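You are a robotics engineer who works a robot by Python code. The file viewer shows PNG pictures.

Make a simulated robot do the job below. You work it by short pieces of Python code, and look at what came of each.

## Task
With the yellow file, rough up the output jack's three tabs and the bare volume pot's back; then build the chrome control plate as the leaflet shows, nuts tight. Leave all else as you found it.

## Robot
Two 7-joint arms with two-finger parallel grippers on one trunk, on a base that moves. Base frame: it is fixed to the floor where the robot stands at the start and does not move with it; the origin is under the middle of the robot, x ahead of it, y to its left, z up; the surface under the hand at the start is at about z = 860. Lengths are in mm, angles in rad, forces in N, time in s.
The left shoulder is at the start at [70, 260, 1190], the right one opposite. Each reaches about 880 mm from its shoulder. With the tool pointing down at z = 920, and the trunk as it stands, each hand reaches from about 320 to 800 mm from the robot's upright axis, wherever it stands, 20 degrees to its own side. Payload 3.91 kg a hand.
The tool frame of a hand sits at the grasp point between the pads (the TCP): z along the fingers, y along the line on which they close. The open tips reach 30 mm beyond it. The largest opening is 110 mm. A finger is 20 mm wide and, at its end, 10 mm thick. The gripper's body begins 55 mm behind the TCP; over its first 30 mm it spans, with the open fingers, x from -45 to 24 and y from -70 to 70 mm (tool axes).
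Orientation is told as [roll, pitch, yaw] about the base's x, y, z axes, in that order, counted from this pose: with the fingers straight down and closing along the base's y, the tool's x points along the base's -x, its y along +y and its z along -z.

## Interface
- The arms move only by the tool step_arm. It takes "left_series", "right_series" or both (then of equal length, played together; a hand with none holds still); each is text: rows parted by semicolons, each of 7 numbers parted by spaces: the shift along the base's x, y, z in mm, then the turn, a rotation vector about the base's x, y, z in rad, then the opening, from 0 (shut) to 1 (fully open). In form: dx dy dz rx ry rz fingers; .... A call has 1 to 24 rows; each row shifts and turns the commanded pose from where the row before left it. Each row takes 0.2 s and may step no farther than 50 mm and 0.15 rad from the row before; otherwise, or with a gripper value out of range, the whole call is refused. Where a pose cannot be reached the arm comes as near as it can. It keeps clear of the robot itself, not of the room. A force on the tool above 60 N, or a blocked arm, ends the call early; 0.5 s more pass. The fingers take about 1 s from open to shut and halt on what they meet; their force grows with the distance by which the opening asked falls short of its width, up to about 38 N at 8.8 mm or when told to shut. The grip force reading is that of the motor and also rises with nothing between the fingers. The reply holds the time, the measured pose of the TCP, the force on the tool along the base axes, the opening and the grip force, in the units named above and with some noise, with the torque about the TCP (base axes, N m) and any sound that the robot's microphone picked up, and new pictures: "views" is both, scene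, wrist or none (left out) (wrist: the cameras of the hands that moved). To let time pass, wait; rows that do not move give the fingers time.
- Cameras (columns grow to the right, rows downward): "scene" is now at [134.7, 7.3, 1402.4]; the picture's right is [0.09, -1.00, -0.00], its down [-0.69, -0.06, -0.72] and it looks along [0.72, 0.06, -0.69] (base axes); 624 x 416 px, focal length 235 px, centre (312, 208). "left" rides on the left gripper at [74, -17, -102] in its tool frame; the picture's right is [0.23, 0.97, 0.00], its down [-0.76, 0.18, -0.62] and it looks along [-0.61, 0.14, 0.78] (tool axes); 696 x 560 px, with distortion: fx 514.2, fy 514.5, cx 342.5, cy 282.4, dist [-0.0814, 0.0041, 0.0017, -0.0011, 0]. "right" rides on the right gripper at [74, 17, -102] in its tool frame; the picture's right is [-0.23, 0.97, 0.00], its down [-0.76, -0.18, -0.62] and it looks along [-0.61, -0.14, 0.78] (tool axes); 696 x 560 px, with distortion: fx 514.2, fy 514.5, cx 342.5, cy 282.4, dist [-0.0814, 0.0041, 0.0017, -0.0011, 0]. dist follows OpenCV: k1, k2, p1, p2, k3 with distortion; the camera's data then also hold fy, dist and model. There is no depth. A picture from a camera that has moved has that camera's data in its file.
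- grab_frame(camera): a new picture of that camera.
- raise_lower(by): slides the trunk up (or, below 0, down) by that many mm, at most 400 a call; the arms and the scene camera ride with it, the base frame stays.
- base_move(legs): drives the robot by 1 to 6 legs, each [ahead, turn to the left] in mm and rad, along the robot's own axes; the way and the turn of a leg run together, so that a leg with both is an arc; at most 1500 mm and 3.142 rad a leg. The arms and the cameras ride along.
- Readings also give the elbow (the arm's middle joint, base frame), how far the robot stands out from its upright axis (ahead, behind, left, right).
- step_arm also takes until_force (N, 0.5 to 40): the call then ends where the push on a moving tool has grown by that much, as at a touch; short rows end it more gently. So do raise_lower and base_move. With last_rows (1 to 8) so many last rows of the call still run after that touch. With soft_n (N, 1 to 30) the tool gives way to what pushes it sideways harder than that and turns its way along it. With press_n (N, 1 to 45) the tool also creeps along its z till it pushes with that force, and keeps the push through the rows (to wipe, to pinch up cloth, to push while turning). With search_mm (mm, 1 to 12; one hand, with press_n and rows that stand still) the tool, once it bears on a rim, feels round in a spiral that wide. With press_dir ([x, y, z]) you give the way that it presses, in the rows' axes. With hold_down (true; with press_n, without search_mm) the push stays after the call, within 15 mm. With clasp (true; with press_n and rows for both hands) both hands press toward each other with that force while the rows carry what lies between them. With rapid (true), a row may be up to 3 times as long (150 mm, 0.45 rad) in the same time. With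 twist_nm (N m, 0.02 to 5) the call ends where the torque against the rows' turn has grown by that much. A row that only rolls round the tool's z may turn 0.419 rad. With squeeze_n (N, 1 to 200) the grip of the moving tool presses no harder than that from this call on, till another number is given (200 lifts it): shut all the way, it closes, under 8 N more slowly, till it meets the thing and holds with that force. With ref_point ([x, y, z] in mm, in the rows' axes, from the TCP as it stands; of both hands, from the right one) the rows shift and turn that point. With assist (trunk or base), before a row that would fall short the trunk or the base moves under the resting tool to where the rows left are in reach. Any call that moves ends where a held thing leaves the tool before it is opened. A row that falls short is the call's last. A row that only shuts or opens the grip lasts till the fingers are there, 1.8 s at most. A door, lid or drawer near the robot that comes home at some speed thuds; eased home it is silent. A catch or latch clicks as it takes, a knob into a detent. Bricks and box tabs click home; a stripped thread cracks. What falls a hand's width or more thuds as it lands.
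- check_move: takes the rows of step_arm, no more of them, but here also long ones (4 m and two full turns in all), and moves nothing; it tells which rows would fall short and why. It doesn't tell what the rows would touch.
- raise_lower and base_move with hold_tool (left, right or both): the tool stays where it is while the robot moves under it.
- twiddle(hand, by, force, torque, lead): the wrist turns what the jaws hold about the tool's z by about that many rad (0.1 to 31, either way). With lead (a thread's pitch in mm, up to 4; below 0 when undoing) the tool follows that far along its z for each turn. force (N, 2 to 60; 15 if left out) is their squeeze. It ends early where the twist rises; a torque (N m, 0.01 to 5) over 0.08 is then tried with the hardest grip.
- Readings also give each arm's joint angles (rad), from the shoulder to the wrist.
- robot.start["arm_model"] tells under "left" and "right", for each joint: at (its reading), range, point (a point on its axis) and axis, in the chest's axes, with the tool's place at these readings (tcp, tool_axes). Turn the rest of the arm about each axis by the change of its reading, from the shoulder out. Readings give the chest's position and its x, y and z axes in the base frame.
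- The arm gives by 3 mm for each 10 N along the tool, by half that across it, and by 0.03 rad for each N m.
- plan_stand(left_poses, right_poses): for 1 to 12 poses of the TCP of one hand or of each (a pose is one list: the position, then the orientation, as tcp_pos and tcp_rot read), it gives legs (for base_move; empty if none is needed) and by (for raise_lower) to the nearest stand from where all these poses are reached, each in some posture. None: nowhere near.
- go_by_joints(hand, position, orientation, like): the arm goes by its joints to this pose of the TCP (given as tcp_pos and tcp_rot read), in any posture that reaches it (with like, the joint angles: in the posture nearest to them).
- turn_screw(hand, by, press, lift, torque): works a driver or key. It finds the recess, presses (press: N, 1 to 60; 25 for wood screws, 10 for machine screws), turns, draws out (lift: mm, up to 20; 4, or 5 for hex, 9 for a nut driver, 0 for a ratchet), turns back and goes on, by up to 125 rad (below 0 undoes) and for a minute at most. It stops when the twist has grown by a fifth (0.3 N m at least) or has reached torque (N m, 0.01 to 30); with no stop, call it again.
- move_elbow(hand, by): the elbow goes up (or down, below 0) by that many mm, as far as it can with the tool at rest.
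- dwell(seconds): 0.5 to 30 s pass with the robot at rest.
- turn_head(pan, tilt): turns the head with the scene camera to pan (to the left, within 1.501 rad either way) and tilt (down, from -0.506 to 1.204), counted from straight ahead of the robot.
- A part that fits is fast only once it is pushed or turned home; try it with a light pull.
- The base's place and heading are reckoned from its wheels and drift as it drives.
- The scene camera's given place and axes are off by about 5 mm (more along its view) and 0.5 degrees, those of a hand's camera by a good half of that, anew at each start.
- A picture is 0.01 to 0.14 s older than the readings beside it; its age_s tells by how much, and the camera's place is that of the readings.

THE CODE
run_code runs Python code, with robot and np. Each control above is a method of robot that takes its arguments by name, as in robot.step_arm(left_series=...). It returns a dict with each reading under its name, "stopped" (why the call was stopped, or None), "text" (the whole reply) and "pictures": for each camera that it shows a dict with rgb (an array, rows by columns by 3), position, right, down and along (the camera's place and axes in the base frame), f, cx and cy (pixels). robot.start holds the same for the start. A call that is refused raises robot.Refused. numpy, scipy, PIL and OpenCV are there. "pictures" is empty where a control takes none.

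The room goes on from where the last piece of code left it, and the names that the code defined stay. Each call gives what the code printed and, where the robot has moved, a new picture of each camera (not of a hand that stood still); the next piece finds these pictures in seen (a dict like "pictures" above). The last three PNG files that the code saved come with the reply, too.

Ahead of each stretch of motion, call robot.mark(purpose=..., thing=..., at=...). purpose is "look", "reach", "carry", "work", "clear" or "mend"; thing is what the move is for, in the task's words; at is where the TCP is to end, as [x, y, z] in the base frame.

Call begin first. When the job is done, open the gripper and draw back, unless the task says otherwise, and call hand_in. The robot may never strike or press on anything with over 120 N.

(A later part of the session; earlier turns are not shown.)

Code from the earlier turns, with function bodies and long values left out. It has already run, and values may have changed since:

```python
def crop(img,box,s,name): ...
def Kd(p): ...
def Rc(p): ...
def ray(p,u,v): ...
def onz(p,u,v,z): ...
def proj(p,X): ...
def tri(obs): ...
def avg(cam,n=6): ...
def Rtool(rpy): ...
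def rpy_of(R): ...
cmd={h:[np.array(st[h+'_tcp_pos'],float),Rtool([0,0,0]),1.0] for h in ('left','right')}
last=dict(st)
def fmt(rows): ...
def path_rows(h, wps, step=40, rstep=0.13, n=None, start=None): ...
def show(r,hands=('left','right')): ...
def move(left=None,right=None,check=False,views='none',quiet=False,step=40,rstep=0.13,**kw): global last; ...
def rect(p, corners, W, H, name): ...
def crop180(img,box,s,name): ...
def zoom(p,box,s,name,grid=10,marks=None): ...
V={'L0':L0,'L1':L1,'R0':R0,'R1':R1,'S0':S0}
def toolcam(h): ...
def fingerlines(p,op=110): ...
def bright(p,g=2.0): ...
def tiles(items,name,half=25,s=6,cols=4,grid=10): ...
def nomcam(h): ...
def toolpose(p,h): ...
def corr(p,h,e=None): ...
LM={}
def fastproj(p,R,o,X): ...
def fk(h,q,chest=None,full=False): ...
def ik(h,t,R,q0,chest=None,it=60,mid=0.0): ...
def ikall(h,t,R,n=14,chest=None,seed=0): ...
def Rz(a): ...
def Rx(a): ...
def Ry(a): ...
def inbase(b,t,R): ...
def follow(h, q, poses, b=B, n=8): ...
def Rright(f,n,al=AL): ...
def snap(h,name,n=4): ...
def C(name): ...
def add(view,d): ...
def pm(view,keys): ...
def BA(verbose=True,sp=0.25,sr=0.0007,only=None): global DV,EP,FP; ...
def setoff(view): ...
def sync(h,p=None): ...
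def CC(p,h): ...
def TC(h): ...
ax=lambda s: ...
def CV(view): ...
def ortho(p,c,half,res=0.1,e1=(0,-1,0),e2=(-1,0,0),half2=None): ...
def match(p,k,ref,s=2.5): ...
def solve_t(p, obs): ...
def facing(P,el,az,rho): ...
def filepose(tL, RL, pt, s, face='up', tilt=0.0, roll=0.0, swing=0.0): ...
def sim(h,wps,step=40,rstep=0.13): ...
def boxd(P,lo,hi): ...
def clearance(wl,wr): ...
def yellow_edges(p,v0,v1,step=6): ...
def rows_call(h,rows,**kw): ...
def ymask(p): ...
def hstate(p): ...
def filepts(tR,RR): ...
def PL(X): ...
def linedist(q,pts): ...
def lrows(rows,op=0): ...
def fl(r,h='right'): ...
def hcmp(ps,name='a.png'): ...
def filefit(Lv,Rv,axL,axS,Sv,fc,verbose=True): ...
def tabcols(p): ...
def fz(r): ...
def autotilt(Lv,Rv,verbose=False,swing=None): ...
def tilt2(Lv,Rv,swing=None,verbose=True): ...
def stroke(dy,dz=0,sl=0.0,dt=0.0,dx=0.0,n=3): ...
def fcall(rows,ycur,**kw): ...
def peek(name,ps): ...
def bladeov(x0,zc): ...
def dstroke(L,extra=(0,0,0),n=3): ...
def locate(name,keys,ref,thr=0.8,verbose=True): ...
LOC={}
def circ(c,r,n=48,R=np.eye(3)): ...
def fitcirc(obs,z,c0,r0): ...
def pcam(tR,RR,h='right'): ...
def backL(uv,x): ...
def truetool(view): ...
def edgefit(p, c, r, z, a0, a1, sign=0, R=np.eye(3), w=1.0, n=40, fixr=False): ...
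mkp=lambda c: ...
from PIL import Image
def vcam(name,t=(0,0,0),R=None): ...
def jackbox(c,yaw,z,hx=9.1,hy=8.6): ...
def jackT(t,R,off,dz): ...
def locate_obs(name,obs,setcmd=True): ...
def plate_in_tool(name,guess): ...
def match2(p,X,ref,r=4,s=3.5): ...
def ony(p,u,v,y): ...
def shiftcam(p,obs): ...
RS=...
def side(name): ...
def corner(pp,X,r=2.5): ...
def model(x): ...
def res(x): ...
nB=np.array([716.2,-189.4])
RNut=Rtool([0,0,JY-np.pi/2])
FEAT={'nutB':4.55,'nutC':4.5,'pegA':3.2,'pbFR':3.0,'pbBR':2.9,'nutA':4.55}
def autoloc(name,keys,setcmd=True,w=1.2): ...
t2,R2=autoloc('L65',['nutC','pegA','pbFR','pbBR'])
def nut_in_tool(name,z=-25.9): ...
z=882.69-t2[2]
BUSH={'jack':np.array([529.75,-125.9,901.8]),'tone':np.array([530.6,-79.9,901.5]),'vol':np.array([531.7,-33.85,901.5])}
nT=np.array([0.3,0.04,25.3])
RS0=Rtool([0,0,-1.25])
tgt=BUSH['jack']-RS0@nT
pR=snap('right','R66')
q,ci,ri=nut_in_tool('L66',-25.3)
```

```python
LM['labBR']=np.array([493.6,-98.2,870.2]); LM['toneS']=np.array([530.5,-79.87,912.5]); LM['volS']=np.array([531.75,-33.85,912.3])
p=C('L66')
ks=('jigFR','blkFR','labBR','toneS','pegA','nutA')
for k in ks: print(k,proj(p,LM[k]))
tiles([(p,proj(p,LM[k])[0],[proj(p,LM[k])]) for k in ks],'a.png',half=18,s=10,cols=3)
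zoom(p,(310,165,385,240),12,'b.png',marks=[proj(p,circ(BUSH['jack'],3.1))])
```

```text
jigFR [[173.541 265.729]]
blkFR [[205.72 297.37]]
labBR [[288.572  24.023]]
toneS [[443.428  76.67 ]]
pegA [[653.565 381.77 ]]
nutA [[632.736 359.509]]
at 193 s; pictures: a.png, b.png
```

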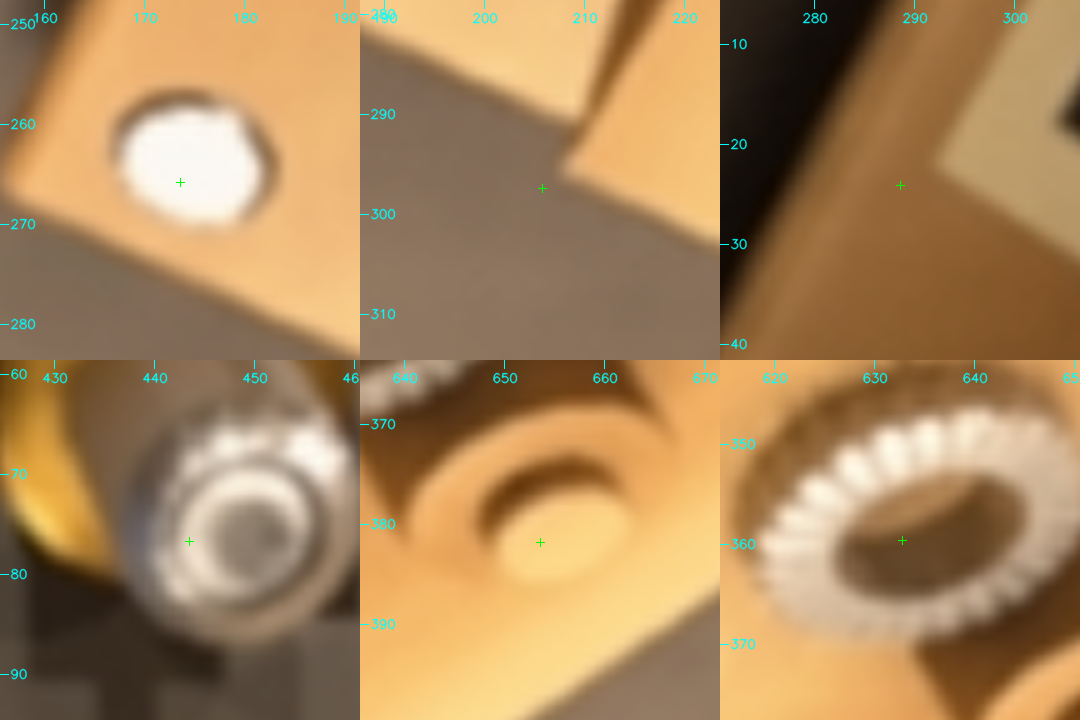

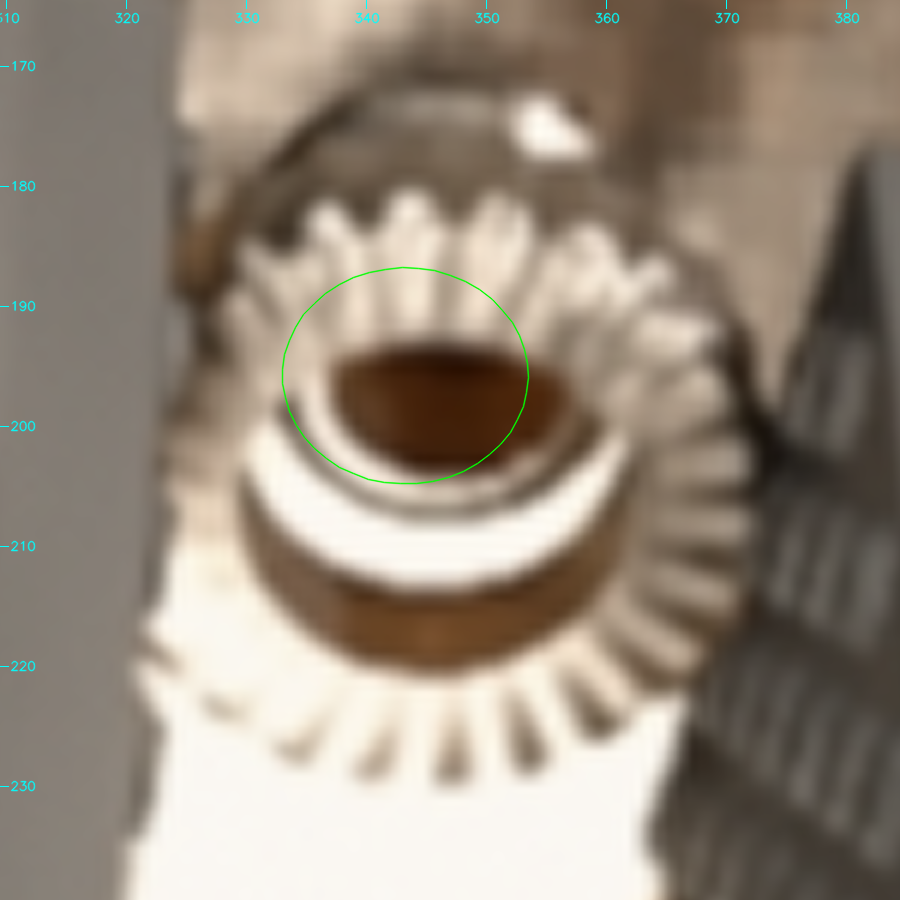

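```python
t2,R2=locate_obs('L66',{'jigFR':(174.8,263.9),'blkFR':(207.6,295.8),'labBR':(292.0,22.0),'toneS':(448.6,75.8),'pegA':(655.9,381.0),'nutA':(635.6,359.0)})
q=LOC['L66']
print('nut top',t2+R2@nT,'nut bottom',t2+R2@(nT+[0,0,4.6]))
print('bush',onz(q,347.3,194.9,901.8))
zoom(q,(310,165,385,240),12,'b.png',marks=[proj(q,circ(BUSH['jack'],3.1))])
sd=side('R66'); zoom(sd,(350,245,410,305),12,'a.png',marks=[proj(sd,circ(t2+R2@nT,4.55)),proj(sd,circ(t2+R2@(nT+[0,0,4.6]),7.6)),proj(sd,circ(BUSH['jack'],4.2))])
```

```text
L66 shift [-0.54 -1.06 -0.24] rot [-3.3 -0.8  1.2] res 0.7 tool [ 528.85 -125.06  936.68] [-0.002 -0.004 -1.258]
nut top [ 528.783 -124.88   911.38 ] nut bottom [ 528.78  -124.901  906.78 ]
bush [ 529.925 -125.855  901.8  ]
at 193 s; pictures: b.png, a.png
```

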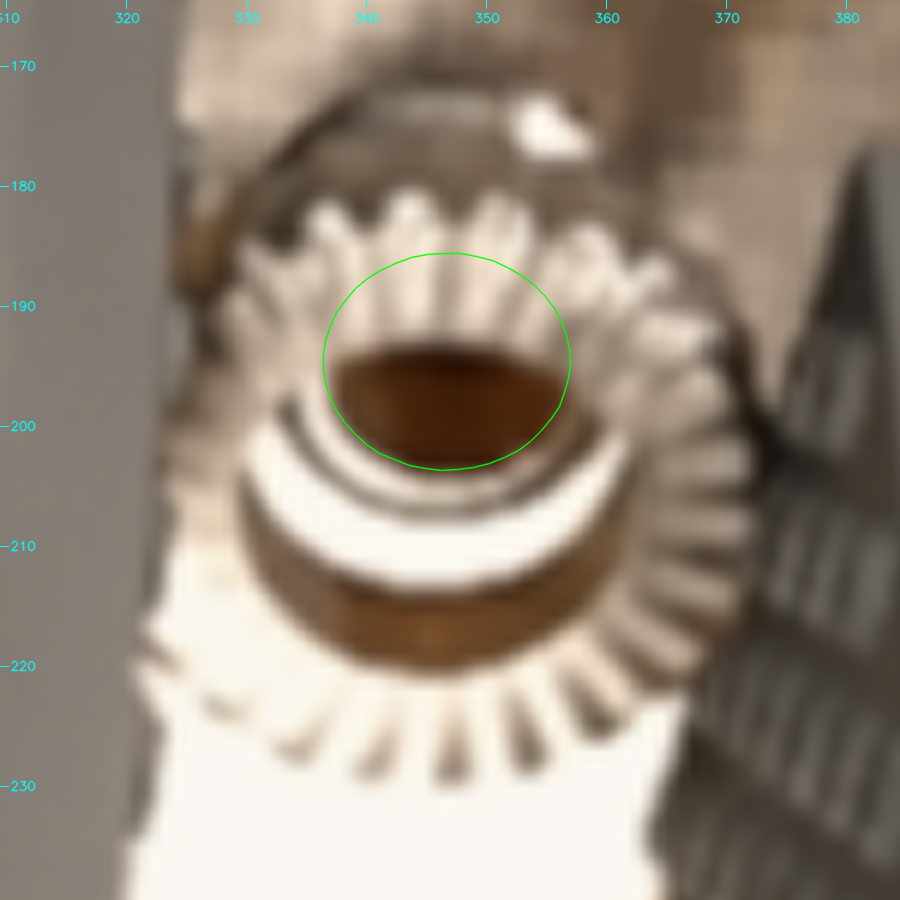

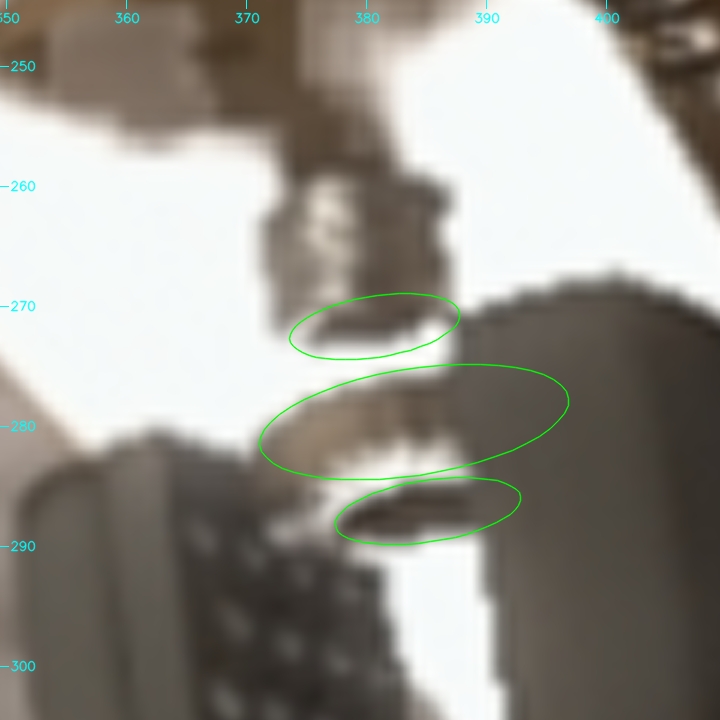

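```python
rows=[[1.1,-0.9,-1.5,0,0,0,0],[0,0,-1,0,0,0,0]]+[[0,0,-0.7,0,0,0,0]]*9
r=rows_call('left',rows,until_force=3)
pL=snap('left','L67'); pR=snap('right','R67')
def track(name,prev,pts,setcmd=True,r=4,thr=0.75):
    # localise by matching patches of an already localised view
    p=C(name); obs={}
    for k in pts:
        uv=proj(p,LM[k])[0]
        if not(10<uv[0]<686 and 10<uv[1]<550): continue
        d,sc=match2(p,LM[k],LOC[prev],r=r)
        print(k,d[:2].round(1),round(float(sc),2),end='; ')
        if sc>thr and np.abs(d).max()<3.4: obs[k]=proj(p,LM[k]+d)[0]
    print(); return locate_obs(name,obs,setcmd)
t2,R2=track('L67','L66',ks)
q=LOC['L67']
print('nut top',t2+R2@nT,'nut bottom',t2+R2@(nT+[0,0,4.6]))
zoom(q,(310,165,385,240),10,'b.png',marks=[proj(q,circ(BUSH['jack']+[0.2,0,0],3.1))])
sd=side('R67'); zoom(sd,(350,245,410,305),12,'a.png',marks=[proj(sd,circ(t2+R2@nT,4.55)),proj(sd,circ(t2+R2@(nT+[0,0,4.6]),7.6))])
```

```text
t 195.5 stopped: stopped in row 10 (left hand): the force on the tool changed by as much as was asked; the commanded pose now lies on the row's line, as far along as the tool got
  left pos [530.9, -126.8, 930.3] rot [-0.004, 0.002, -1.26] F [-0.4, 1.8, -2.0] T [0.07, 0.04, -0.04] open 14.9 gf 37.9 q [1.822, -0.106, -1.874, 1.812, -1.192, 0.169, 2.424]
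  * left joints allow a turn about the tool's z of [5.061, -0.524]
  * stopped in row 10 (left hand) the force on the tool changed by as much as was asked; the commanded pose now lies on the row's line, as far along as the tool got
L67 tool [ 530.6   -127.21   931.125] [-0.003  0.002 -1.258]
R67 tool [ 504.027 -296.135  964.262] [-0.004 -0.552  1.426]
jigFR [ 0.1 -1.1] 0.99; blkFR [ 0.3 -0.9] 0.99; labBR [ 0.1 -0.4] 1.0; toneS [ 0.7 -0.5] 0.95; pegA [ 1.2 -0.5] 1.0; nutA [ 1.  -0.4] 0.99; 
L67 shift [-0.18  0.19 -0.9 ] rot [-1.4 -1.7 -0.1] res 0.7 tool [ 530.34 -126.95  930.13] [-0.002 -0.    -1.258]
nut top [ 530.238 -126.675  904.826] nut bottom [ 530.23  -126.679  900.226]
at 195 s; pictures: scene, left, b.png, a.png
```

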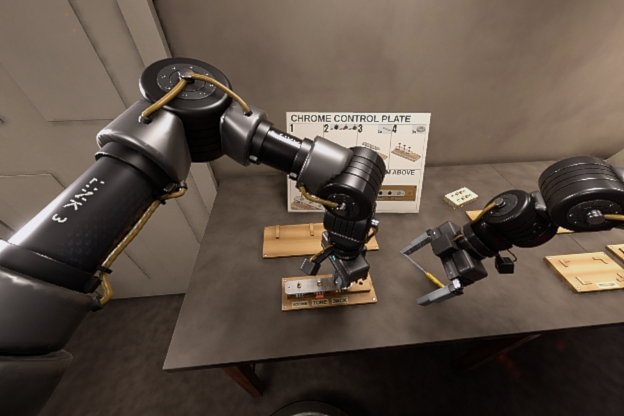

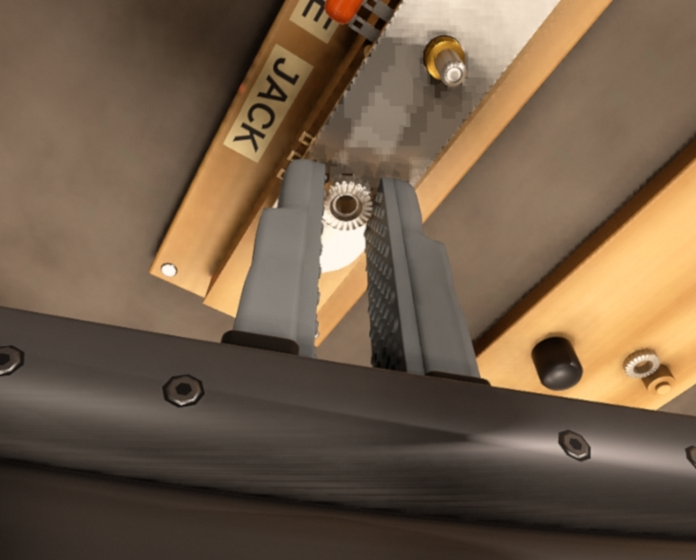

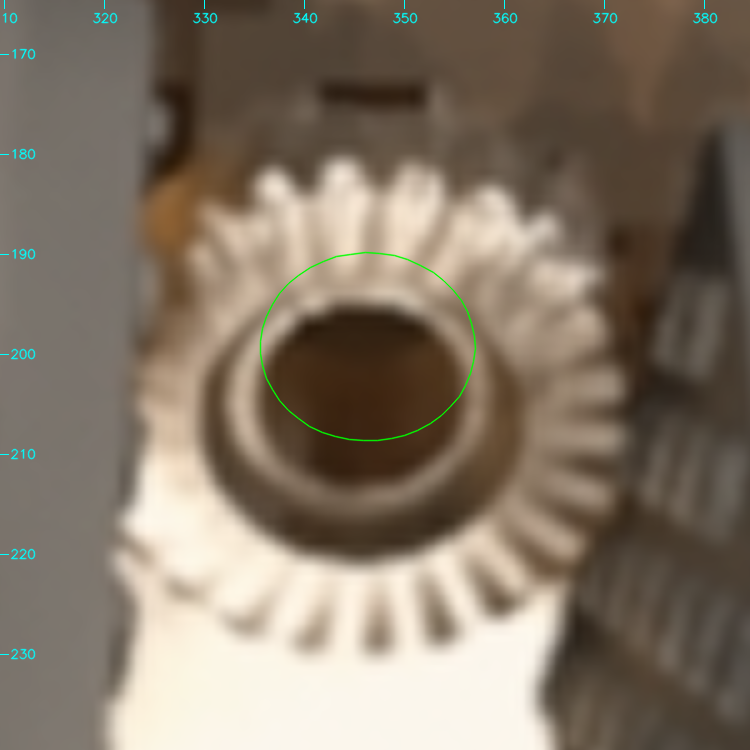

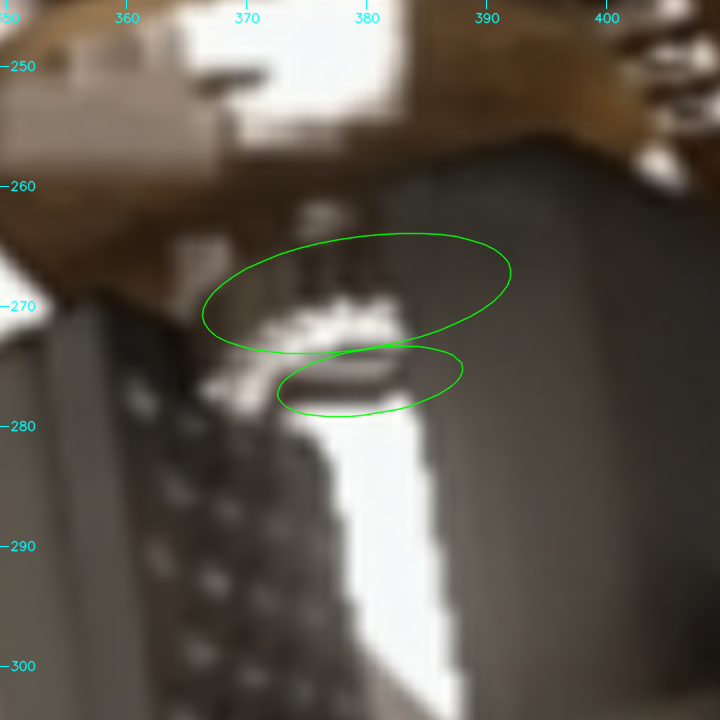

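```python
a=zoom(bright(V['R66'],1.3),(335,225,445,335),6,None); b=zoom(bright(V['R67'],1.3),(335,225,445,335),6,None)
Image.fromarray(np.hstack([a,b])).save('a.png')
a=zoom(V['L66'],(270,110,400,280),5,None); b=zoom(V['L67'],(270,110,400,280),5,None)
Image.fromarray(np.hstack([a,b])).save('b.png')
print(last['text'])
```

```text
clock: 195.5
left_tcp_pos: [530.9, -126.8, 930.3]
left_tcp_rot: [-0.004, 0.002, -1.26]
left_force: [-0.4, 1.8, -2.0]
left_ft_torque: [0.07, 0.04, -0.04]
left_opening: 14.9
left_gripper_force: 37.9
left_joint angles: [1.822, -0.106, -1.874, 1.812, -1.192, 0.169, 2.424]
left_elbow: [591.4, 88.0, 1278.2]
right_tcp_pos: [504.1, -295.3, 963.9]
right_tcp_rot: [-0.002, -0.554, 1.425]
right_force: [-0.7, 0.9, -0.1]
right_ft_torque: [0.01, 0.0, -0.04]
right_opening: 110.1
right_gripper_force: 0.2
right_joint angles: [1.768, 0.939, -1.857, 2.217, -0.874, 0.197, 1.269]
right_elbow: [329.8, -612.1, 1232.2]
left joints allow a turn about the tool's z of: [5.061, -0.524]
trunk travel left (down, up): [-702.0, 238.0]
robot x, y, heading: [129.2, -10.0, -0.198]
stands out: [505.0, 284.0, 323.0, 620.0]
chest position: [129.3, -12.6, 1191.5]
chest axes: [[0.9802, -0.1978, -0.0001], [0.1978, 0.9802, 0.0], [0.0001, 0.0, 1.0]]
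head pan, tilt: [0.089, 0.768]
stopped in row 10 (left hand): the force on the tool changed by as much as was asked; the commanded pose now lies on the row's line, as far along as the tool got
at 195 s; pictures: a.png, b.png
```

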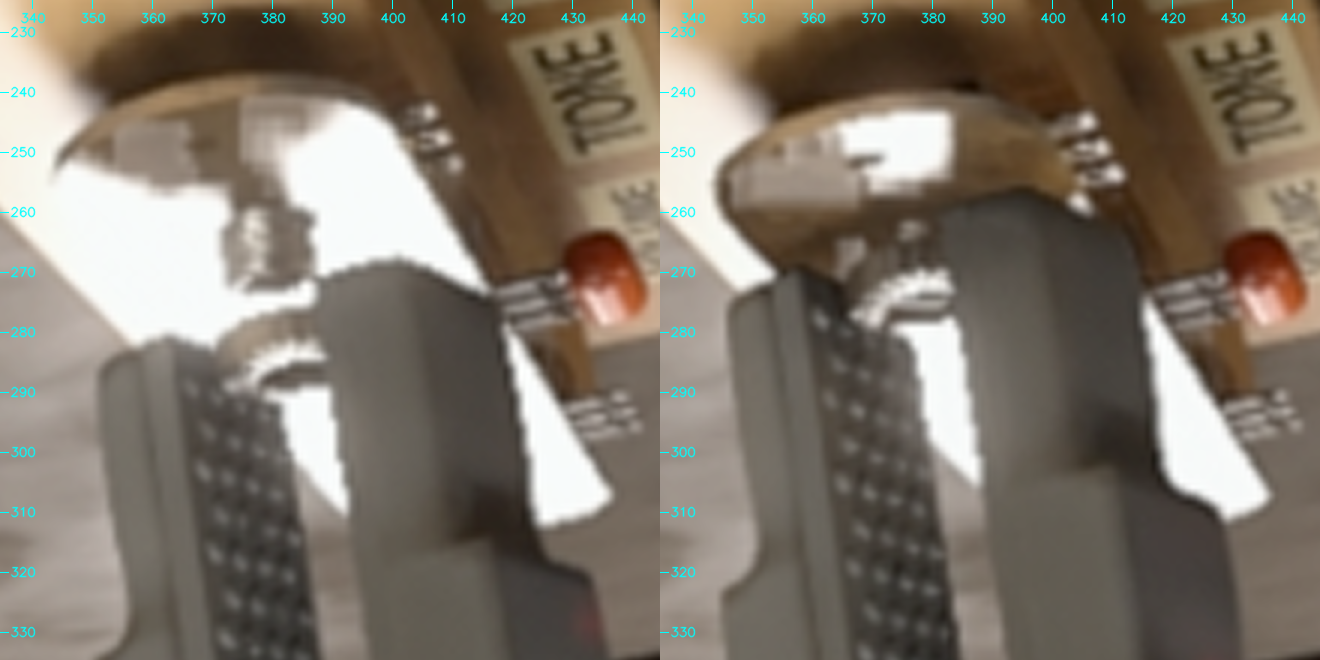

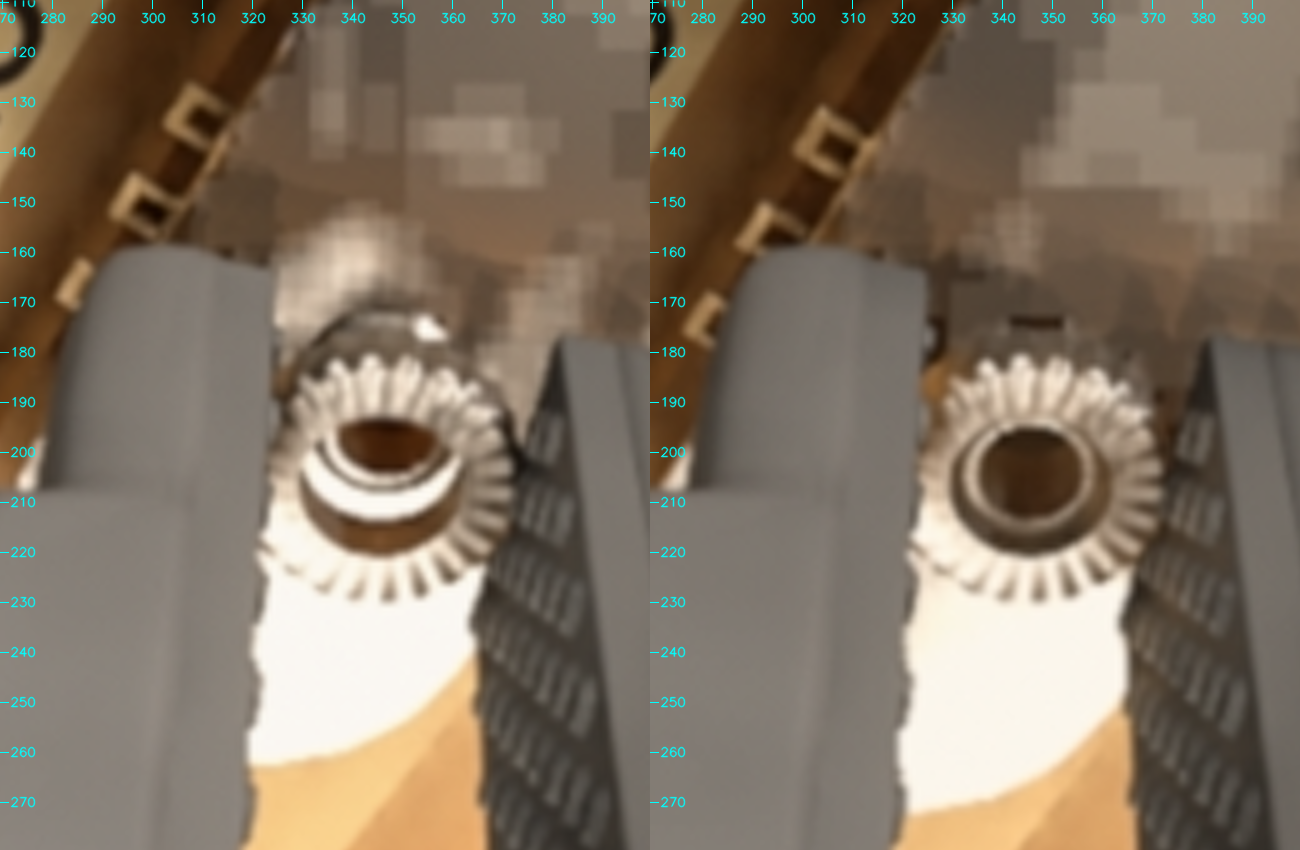

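```python
robot.mark(purpose='work',thing='nut on the jack',at=[530,-126,928])
def roll_rows(ang,n,o=0.0,dz=0.0): return [[0,0,dz/n,0,0,-ang/n,o]]*n
rows=[[-0.2,0.6,-1.0,0,0,0,0],[0,0,0,0,0,0,0]]+roll_rows(4.7,12)+[[0,0,0,0,0,0,0]]*2
r=rows_call('left',rows,press_n=2.5,twist_nm=0.15)
print(r['text'][-400:])
pL=snap('left','L68'); pR=snap('right','R68')
a=zoom(bright(V['R67'],1.3),(335,225,445,335),6,None); b=zoom(bright(V['R68'],1.3),(335,225,445,335),6,None)
Image.fromarray(np.hstack([a,b])).save('a.png')
zoom(V['L68'],(300,160,390,250),9,'b.png')
```

```text
t 199.0 stopped: None
  left pos [529.4, -126.2, 929.1] rot [0.0, 0.001, 0.322] F [1.1, 3.1, 4.4] T [0.16, 0.03, 0.02] open 14.9 gf 38.5 q [2.096, -0.244, -2.243, 1.861, -0.679, 0.291, -2.131]
  * left_mean force [-0.34, 3.03, 1.95]
  * right_mean force [-0.18, -0.14, 0.08]
  * left joints allow a turn about the tool's z of [0.873, -5.236]
 1.269]
right_elbow: [329.8, -612.1, 1232.2]
left joints allow a turn about the tool's z of: [0.873, -5.236]
trunk travel left (down, up): [-702.0, 238.0]
robot x, y, heading: [129.3, -10.0, -0.198]
stands out: [494.0, 284.0, 329.0, 620.0]
chest position: [129.2, -12.3, 1191.5]
chest axes: [[0.9802, -0.1979, 0.0001], [0.1979, 0.9802, -0.0002], [-0.0001, 0.0002, 1.0]]
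head pan, tilt: [0.089, 0.768]
L68 tool [ 531.528 -126.627  927.831] [0.002 0.003 0.321]
R68 tool [ 503.939 -295.952  964.432] [-0.004 -0.551  1.426]
at 199 s; pictures: scene, left, a.png, b.png
```

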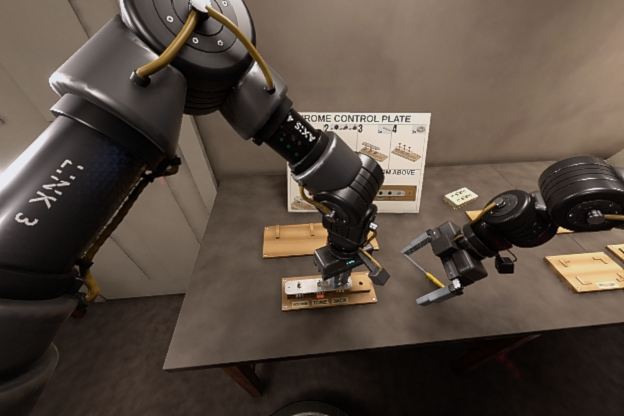

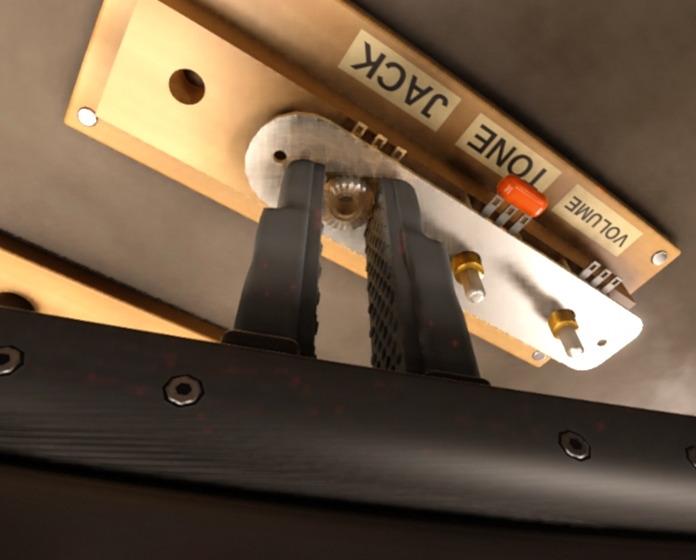

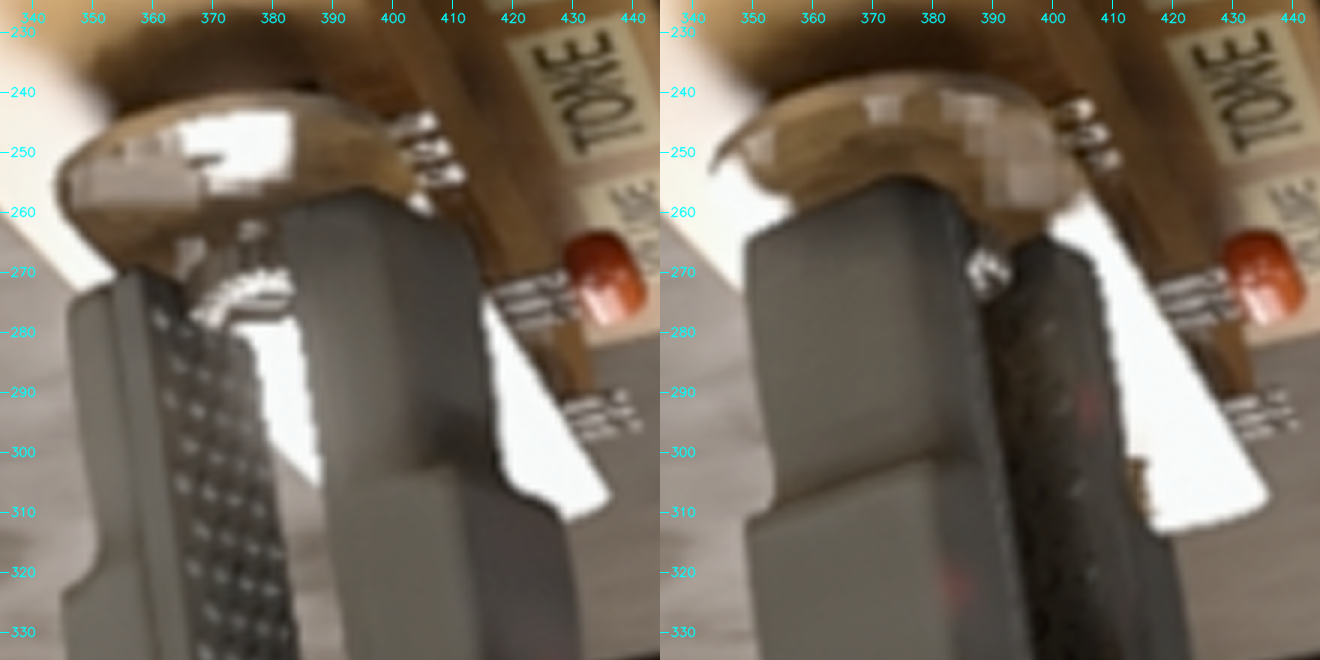

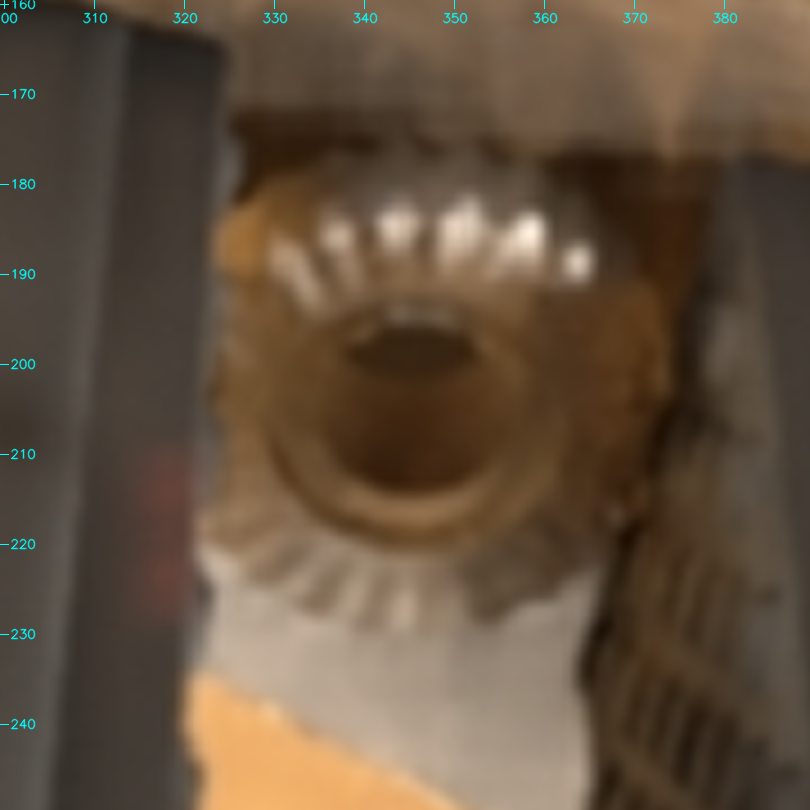

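```python
FEAT.update({'hole':5.0,'jigBR':3.0,'jigFL':3.0,'jigFR':3.0,'jigBL':3.0})
p=C('L68')
ks=('hole','jigBR','jigFL','labBR','toneS','volS')
for k in ks: print(k,proj(p,LM[k]))
tiles([(p,proj(p,LM[k])[0],[proj(p,LM[k])]) for k in ks],'a.png',half=22,s=8,cols=3)
for nm in ('L67','L68'):
    q=vcam(nm)
    print(nm,'bore',edgefit(q,[0.3,0,-26.5],3.05,-26.5,100,260,w=0.6,fixr=True),'nut',edgefit(q,[0.3,0,-25.3],4.6,-25.3,100,260,w=0.5,fixr=True))
```

```text
hole [[187.114  84.053]]
jigBR [[ 86.378 115.058]]
jigFL [[662.225 257.027]]
labBR [[482.986 109.462]]
toneS [[479.584 293.661]]
volS [[579.835 350.527]]
L67 bore (array([0.616, 0.091]), 3.05, np.float64(0.03460273296638272)) nut (array([0.31 , 0.033]), 4.6, np.float64(0.05052768860074508))
L68 bore (array([ 0.093, -0.035]), 3.05, np.float64(0.06146230588415591)) nut (array([ 0.197, -0.092]), 4.6, np.float64(0.0957003018642939))
at 199 s; pictures: a.png
```

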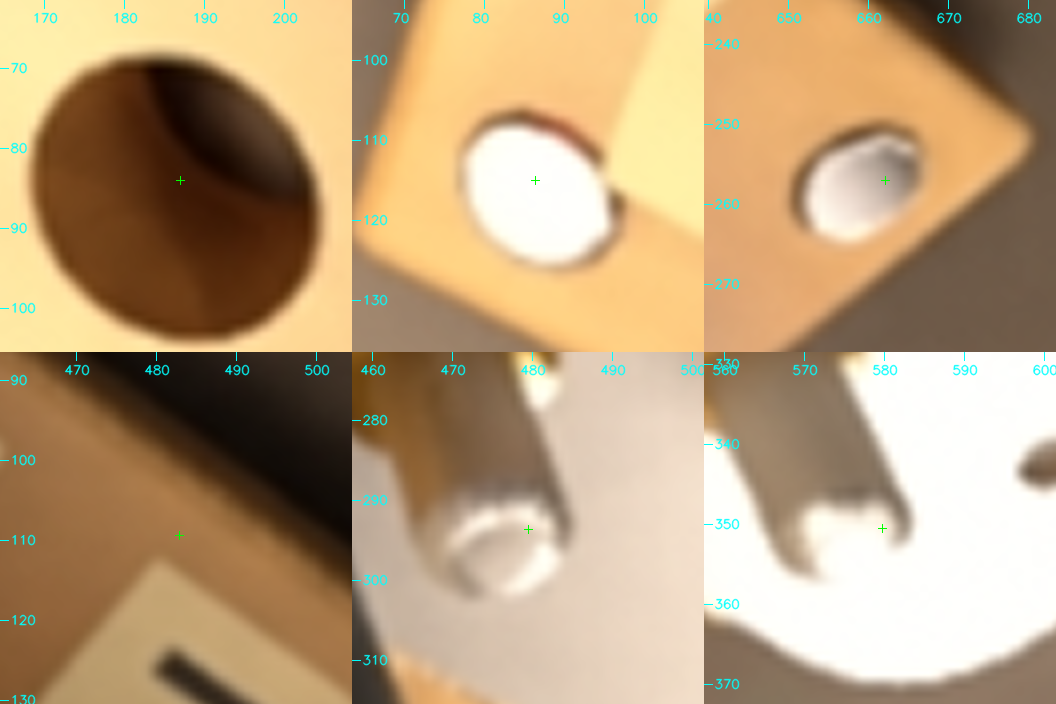

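```python
t2,R2=locate_obs('L68',{'hole':(186.4,86.2),'jigBR':(86.9,116.8),'jigFL':(659.0,257.9),'labBR':(480.4,112.0),'toneS':(476.2,296.5)})
print(t2+R2@nT)
g=robot.grab_frame(camera='left'); print({k:v for k,v in g.items() if k!='pictures' and k!='text'})
```

```text
L68 shift [-1.16 -0.05  0.75] rot [-0.6 -0.8  1. ] res 1.7 tool [ 530.34 -126.64  928.6 ] [0.001 0.002 0.322]
[ 529.987 -126.688  903.3  ]
{'stopped': None, 'taken': ''}
at 199 s; pictures: none, as the robot has not moved
```

```python
r=robot.twiddle(hand='left',by=10,force=15,torque=0.3,lead=0.75); last.update(r); show(r,['left']); print(r['text'][-300:])
pL=snap('left','L69'); pR=snap('right','R69')
zoom(bright(V['R69'],1.3),(335,225,445,335),8,'a.png')
zoom(V['L69'],(290,150,400,260),8,'b.png')
```

```text
t 242.6 stopped: None
  left pos [530.2, -126.5, 925.1] rot [0.007, 0.007, 2.886] F [1.0, 0.2, 0.5] T [0.02, 0.01, 0.01] open 25.2 gf 0.1 q [1.632, -0.072, -1.642, 1.787, -1.477, 0.035, 0.232]
  * left_mean force [-0.02, 0.27, 0.22]
  * right_mean force [0.08, -0.04, -0.06]
  * fingers rolled 10.001
  * strokes 5
up): [-702.0, 238.0]
robot x, y, heading: [129.3, -10.0, -0.198]
stands out: [515.0, 284.0, 323.0, 621.0]
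chest position: [129.4, -12.8, 1191.5]
chest axes: [[0.9802, -0.1979, -0.0001], [0.1979, 0.9802, 0.0002], [0.0001, -0.0002, 1.0]]
head pan, tilt: [0.089, 0.768]
fingers rolled: 10.001
strokes: 5
L69 tool [ 530.381 -125.922  926.578] [0.007 0.007 2.887]
R69 tool [ 504.042 -296.332  964.18 ] [-0.004 -0.552  1.426]
at 243 s; pictures: scene, left, a.png, b.png
```

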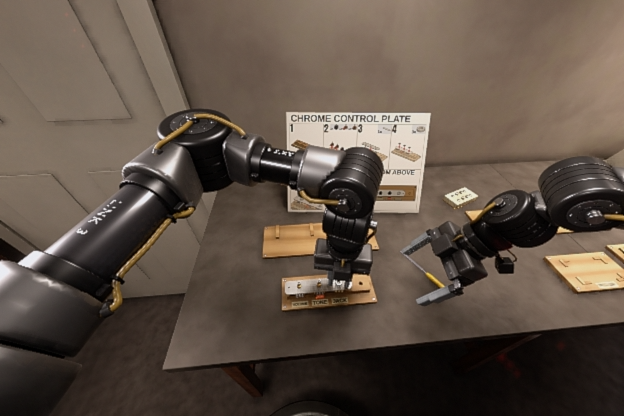

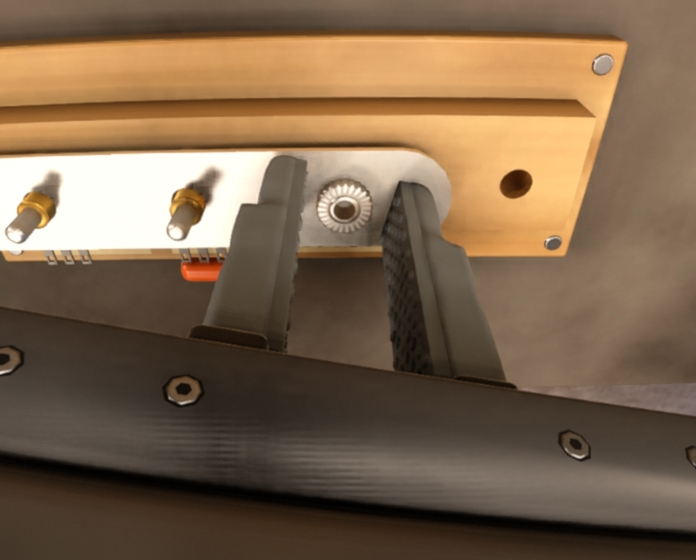

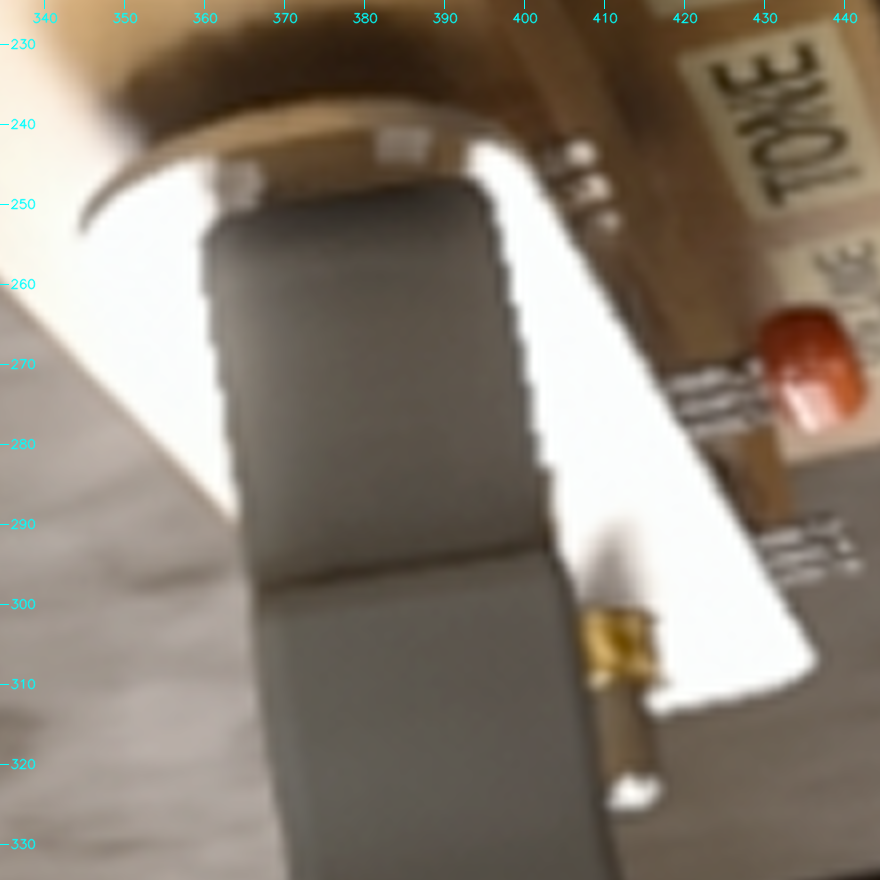

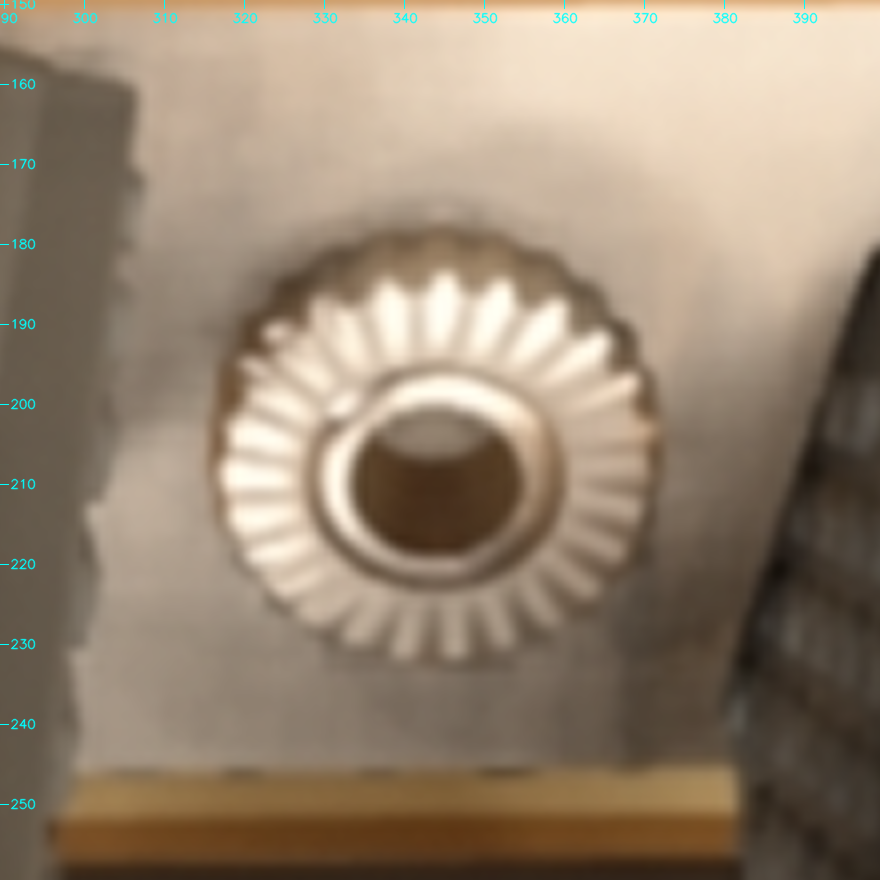

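```python
p=C('L69')
ks=('hole','jigBR','jigFR','blkBR','toneS','volS')
for k in ks: print(k,proj(p,LM[k]))
tiles([(p,proj(p,LM[k])[0],[proj(p,LM[k])]) for k in ks],'a.png',half=22,s=8,cols=3)
t2,R2=track('L69','L56',('hole','jigBR','jigFR','blkBR'),r=6)
q=LOC['L69']
for z in (901.2,901.8,902.4): print(z,'bore',edgefit(q,[529.9,-126,z],3.05,z,0,360,w=0.8),'nut',edgefit(q,[529.9,-126,z],4.6,z,0,360,w=0.5))
print(t2+R2@[0,0,27])
```

```text
hole [[516.755 185.29 ]]
jigBR [[604.117  66.036]]
jigFR [[554.315 243.67 ]]
blkBR [[597.225 118.339]]
toneS [[175.328 234.236]]
volS [[ 13.808 235.975]]
hole [0.6 0.5] 1.0; jigBR [0.5 0.5] 0.97; jigFR [0.7 0.5] 0.99; blkBR [ 0.4 -0.6] 0.99; 
L69 shift [-0.39 -0.29  0.31] rot [-0.1  0.4  0.2] res 3.3 tool [ 529.99 -126.21  926.89] [0.007 0.007 2.887]
901.2 bore (array([ 529.326, -126.008]), np.float64(3.1137163738814033), np.float64(0.04914813621862657)) nut (array([ 529.796, -126.31 ]), np.float64(4.475165654506929), np.float64(0.0876154653531005))
901.8 bore (array([ 529.671, -126.017]), np.float64(3.105508581738816), np.float64(0.050292882217120916)) nut (array([ 529.686, -125.965]), np.float64(4.6913127308741025), np.float64(0.050581300029608034))
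902.4 bore (array([ 530.024, -126.008]), np.float64(3.0911047445038293), np.float64(0.05166870330110851)) nut (array([ 529.849, -126.322]), np.float64(4.3170388577689325), np.float64(0.05280309787057291))
[ 530.124 -126.449  899.888]
at 243 s; pictures: a.png
```

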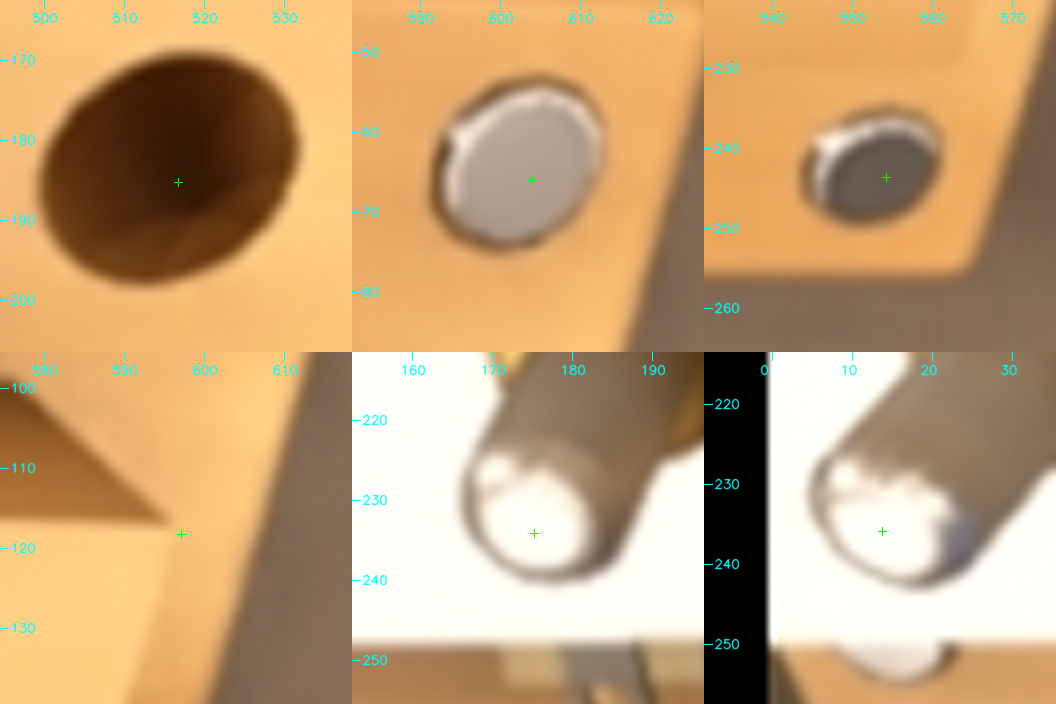

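```python
t2,R2=locate_obs('L69',{'hole':(515.5,183.6),'jigBR':(602.6,64.2),'jigFR':(553.2,242.6),'blkBR':(596.2,116.9),'toneS':(175.3,232.6),'volS':(14.7,234.6)})
q=LOC['L69']
for z in (901.2,901.8): print(z,'bore',edgefit(q,[529.9,-126,z],3.05,z,0,360,w=0.8))
print(t2+R2@[0,0,27])
# plate top height from the small holes seen in L68 / side camera
q68=LOC['L68']
zoom(q68,(260,135,300,175),12,'a.png')
print(tri([(q68,279.6,156.0),(RS,368.7,248.7)]))
print(tri([(q68,602,342.5),(RS,417,311.3)]))
```

```text
L69 shift [-0.13 -0.16  0.73] rot [-0.1  0.1 -0.9] res 0.5 tool [ 530.27 -126.08  927.31] [0.007 0.007 2.886]
901.2 bore (array([ 529.364, -125.875]), np.float64(3.133973706815276), np.float64(0.04924934691350358))
901.8 bore (array([ 529.737, -125.879]), np.float64(3.1163213068671847), np.float64(0.042026355705010676))
[ 530.418 -126.321  900.308]
(array([ 529.268, -149.099,  895.94 ]), [array([-0.1,  0.1]), array([ 0.1, -0. ])])
(array([531.196, -12.075, 897.178]), [array([ 0.4, -0.7]), array([-0.3,  0.2])])
at 243 s; pictures: a.png
```

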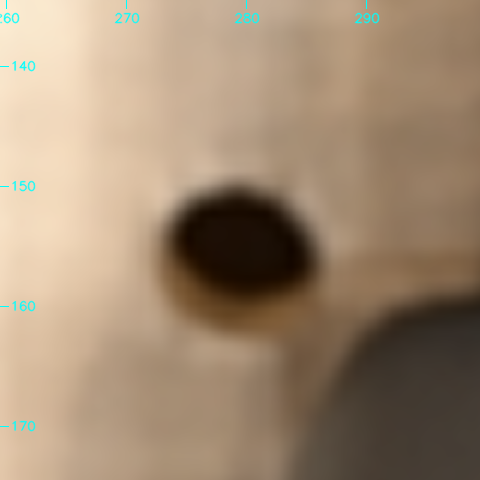

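```python
r=robot.twiddle(hand='left',by=15,force=15,torque=0.3,lead=0.3); last.update(r); show(r,['left']); print(r['text'][-400:])
pL=snap('left','L70'); pR=snap('right','R70')
zoom(bright(V['R70'],1.3),(335,225,445,335),8,'a.png')
zoom(V['L70'],(290,150,400,260),8,'b.png')
```

```text
t 296.9 stopped: it turns too hard, or the strokes slip, at about 0.24 N m
  left pos [529.3, -125.5, 926.7] rot [-0.008, 0.004, 0.413] F [0.5, -0.4, -0.7] T [0.02, 0.0, 0.01] open 24.8 gf 0.1 q [1.717, -0.079, -1.74, 1.805, -1.354, 0.096, -2.218]
  * left_mean force [0.12, 0.45, -0.09]
  * right_mean force [-0.16, 0.29, 0.09]
  * fingers rolled 11.205
  * strokes 7
1228.7]
trunk travel left (down, up): [-702.0, 238.0]
robot x, y, heading: [129.3, -10.0, -0.198]
stands out: [510.0, 284.0, 323.0, 620.0]
chest position: [128.7, -13.4, 1190.7]
chest axes: [[0.9802, -0.1979, -0.0002], [0.1979, 0.9802, 0.0001], [0.0002, -0.0001, 1.0]]
head pan, tilt: [0.089, 0.768]
fingers rolled: 11.205
strokes: 7
stopped: it turns too hard, or the strokes slip, at about 0.24 N m
L70 tool [ 529.494 -125.497  928.26 ] [-0.008  0.004  0.412]
R70 tool [ 504.143 -296.239  964.165] [-0.004 -0.552  1.425]
at 297 s; pictures: scene, left, a.png, b.png
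```

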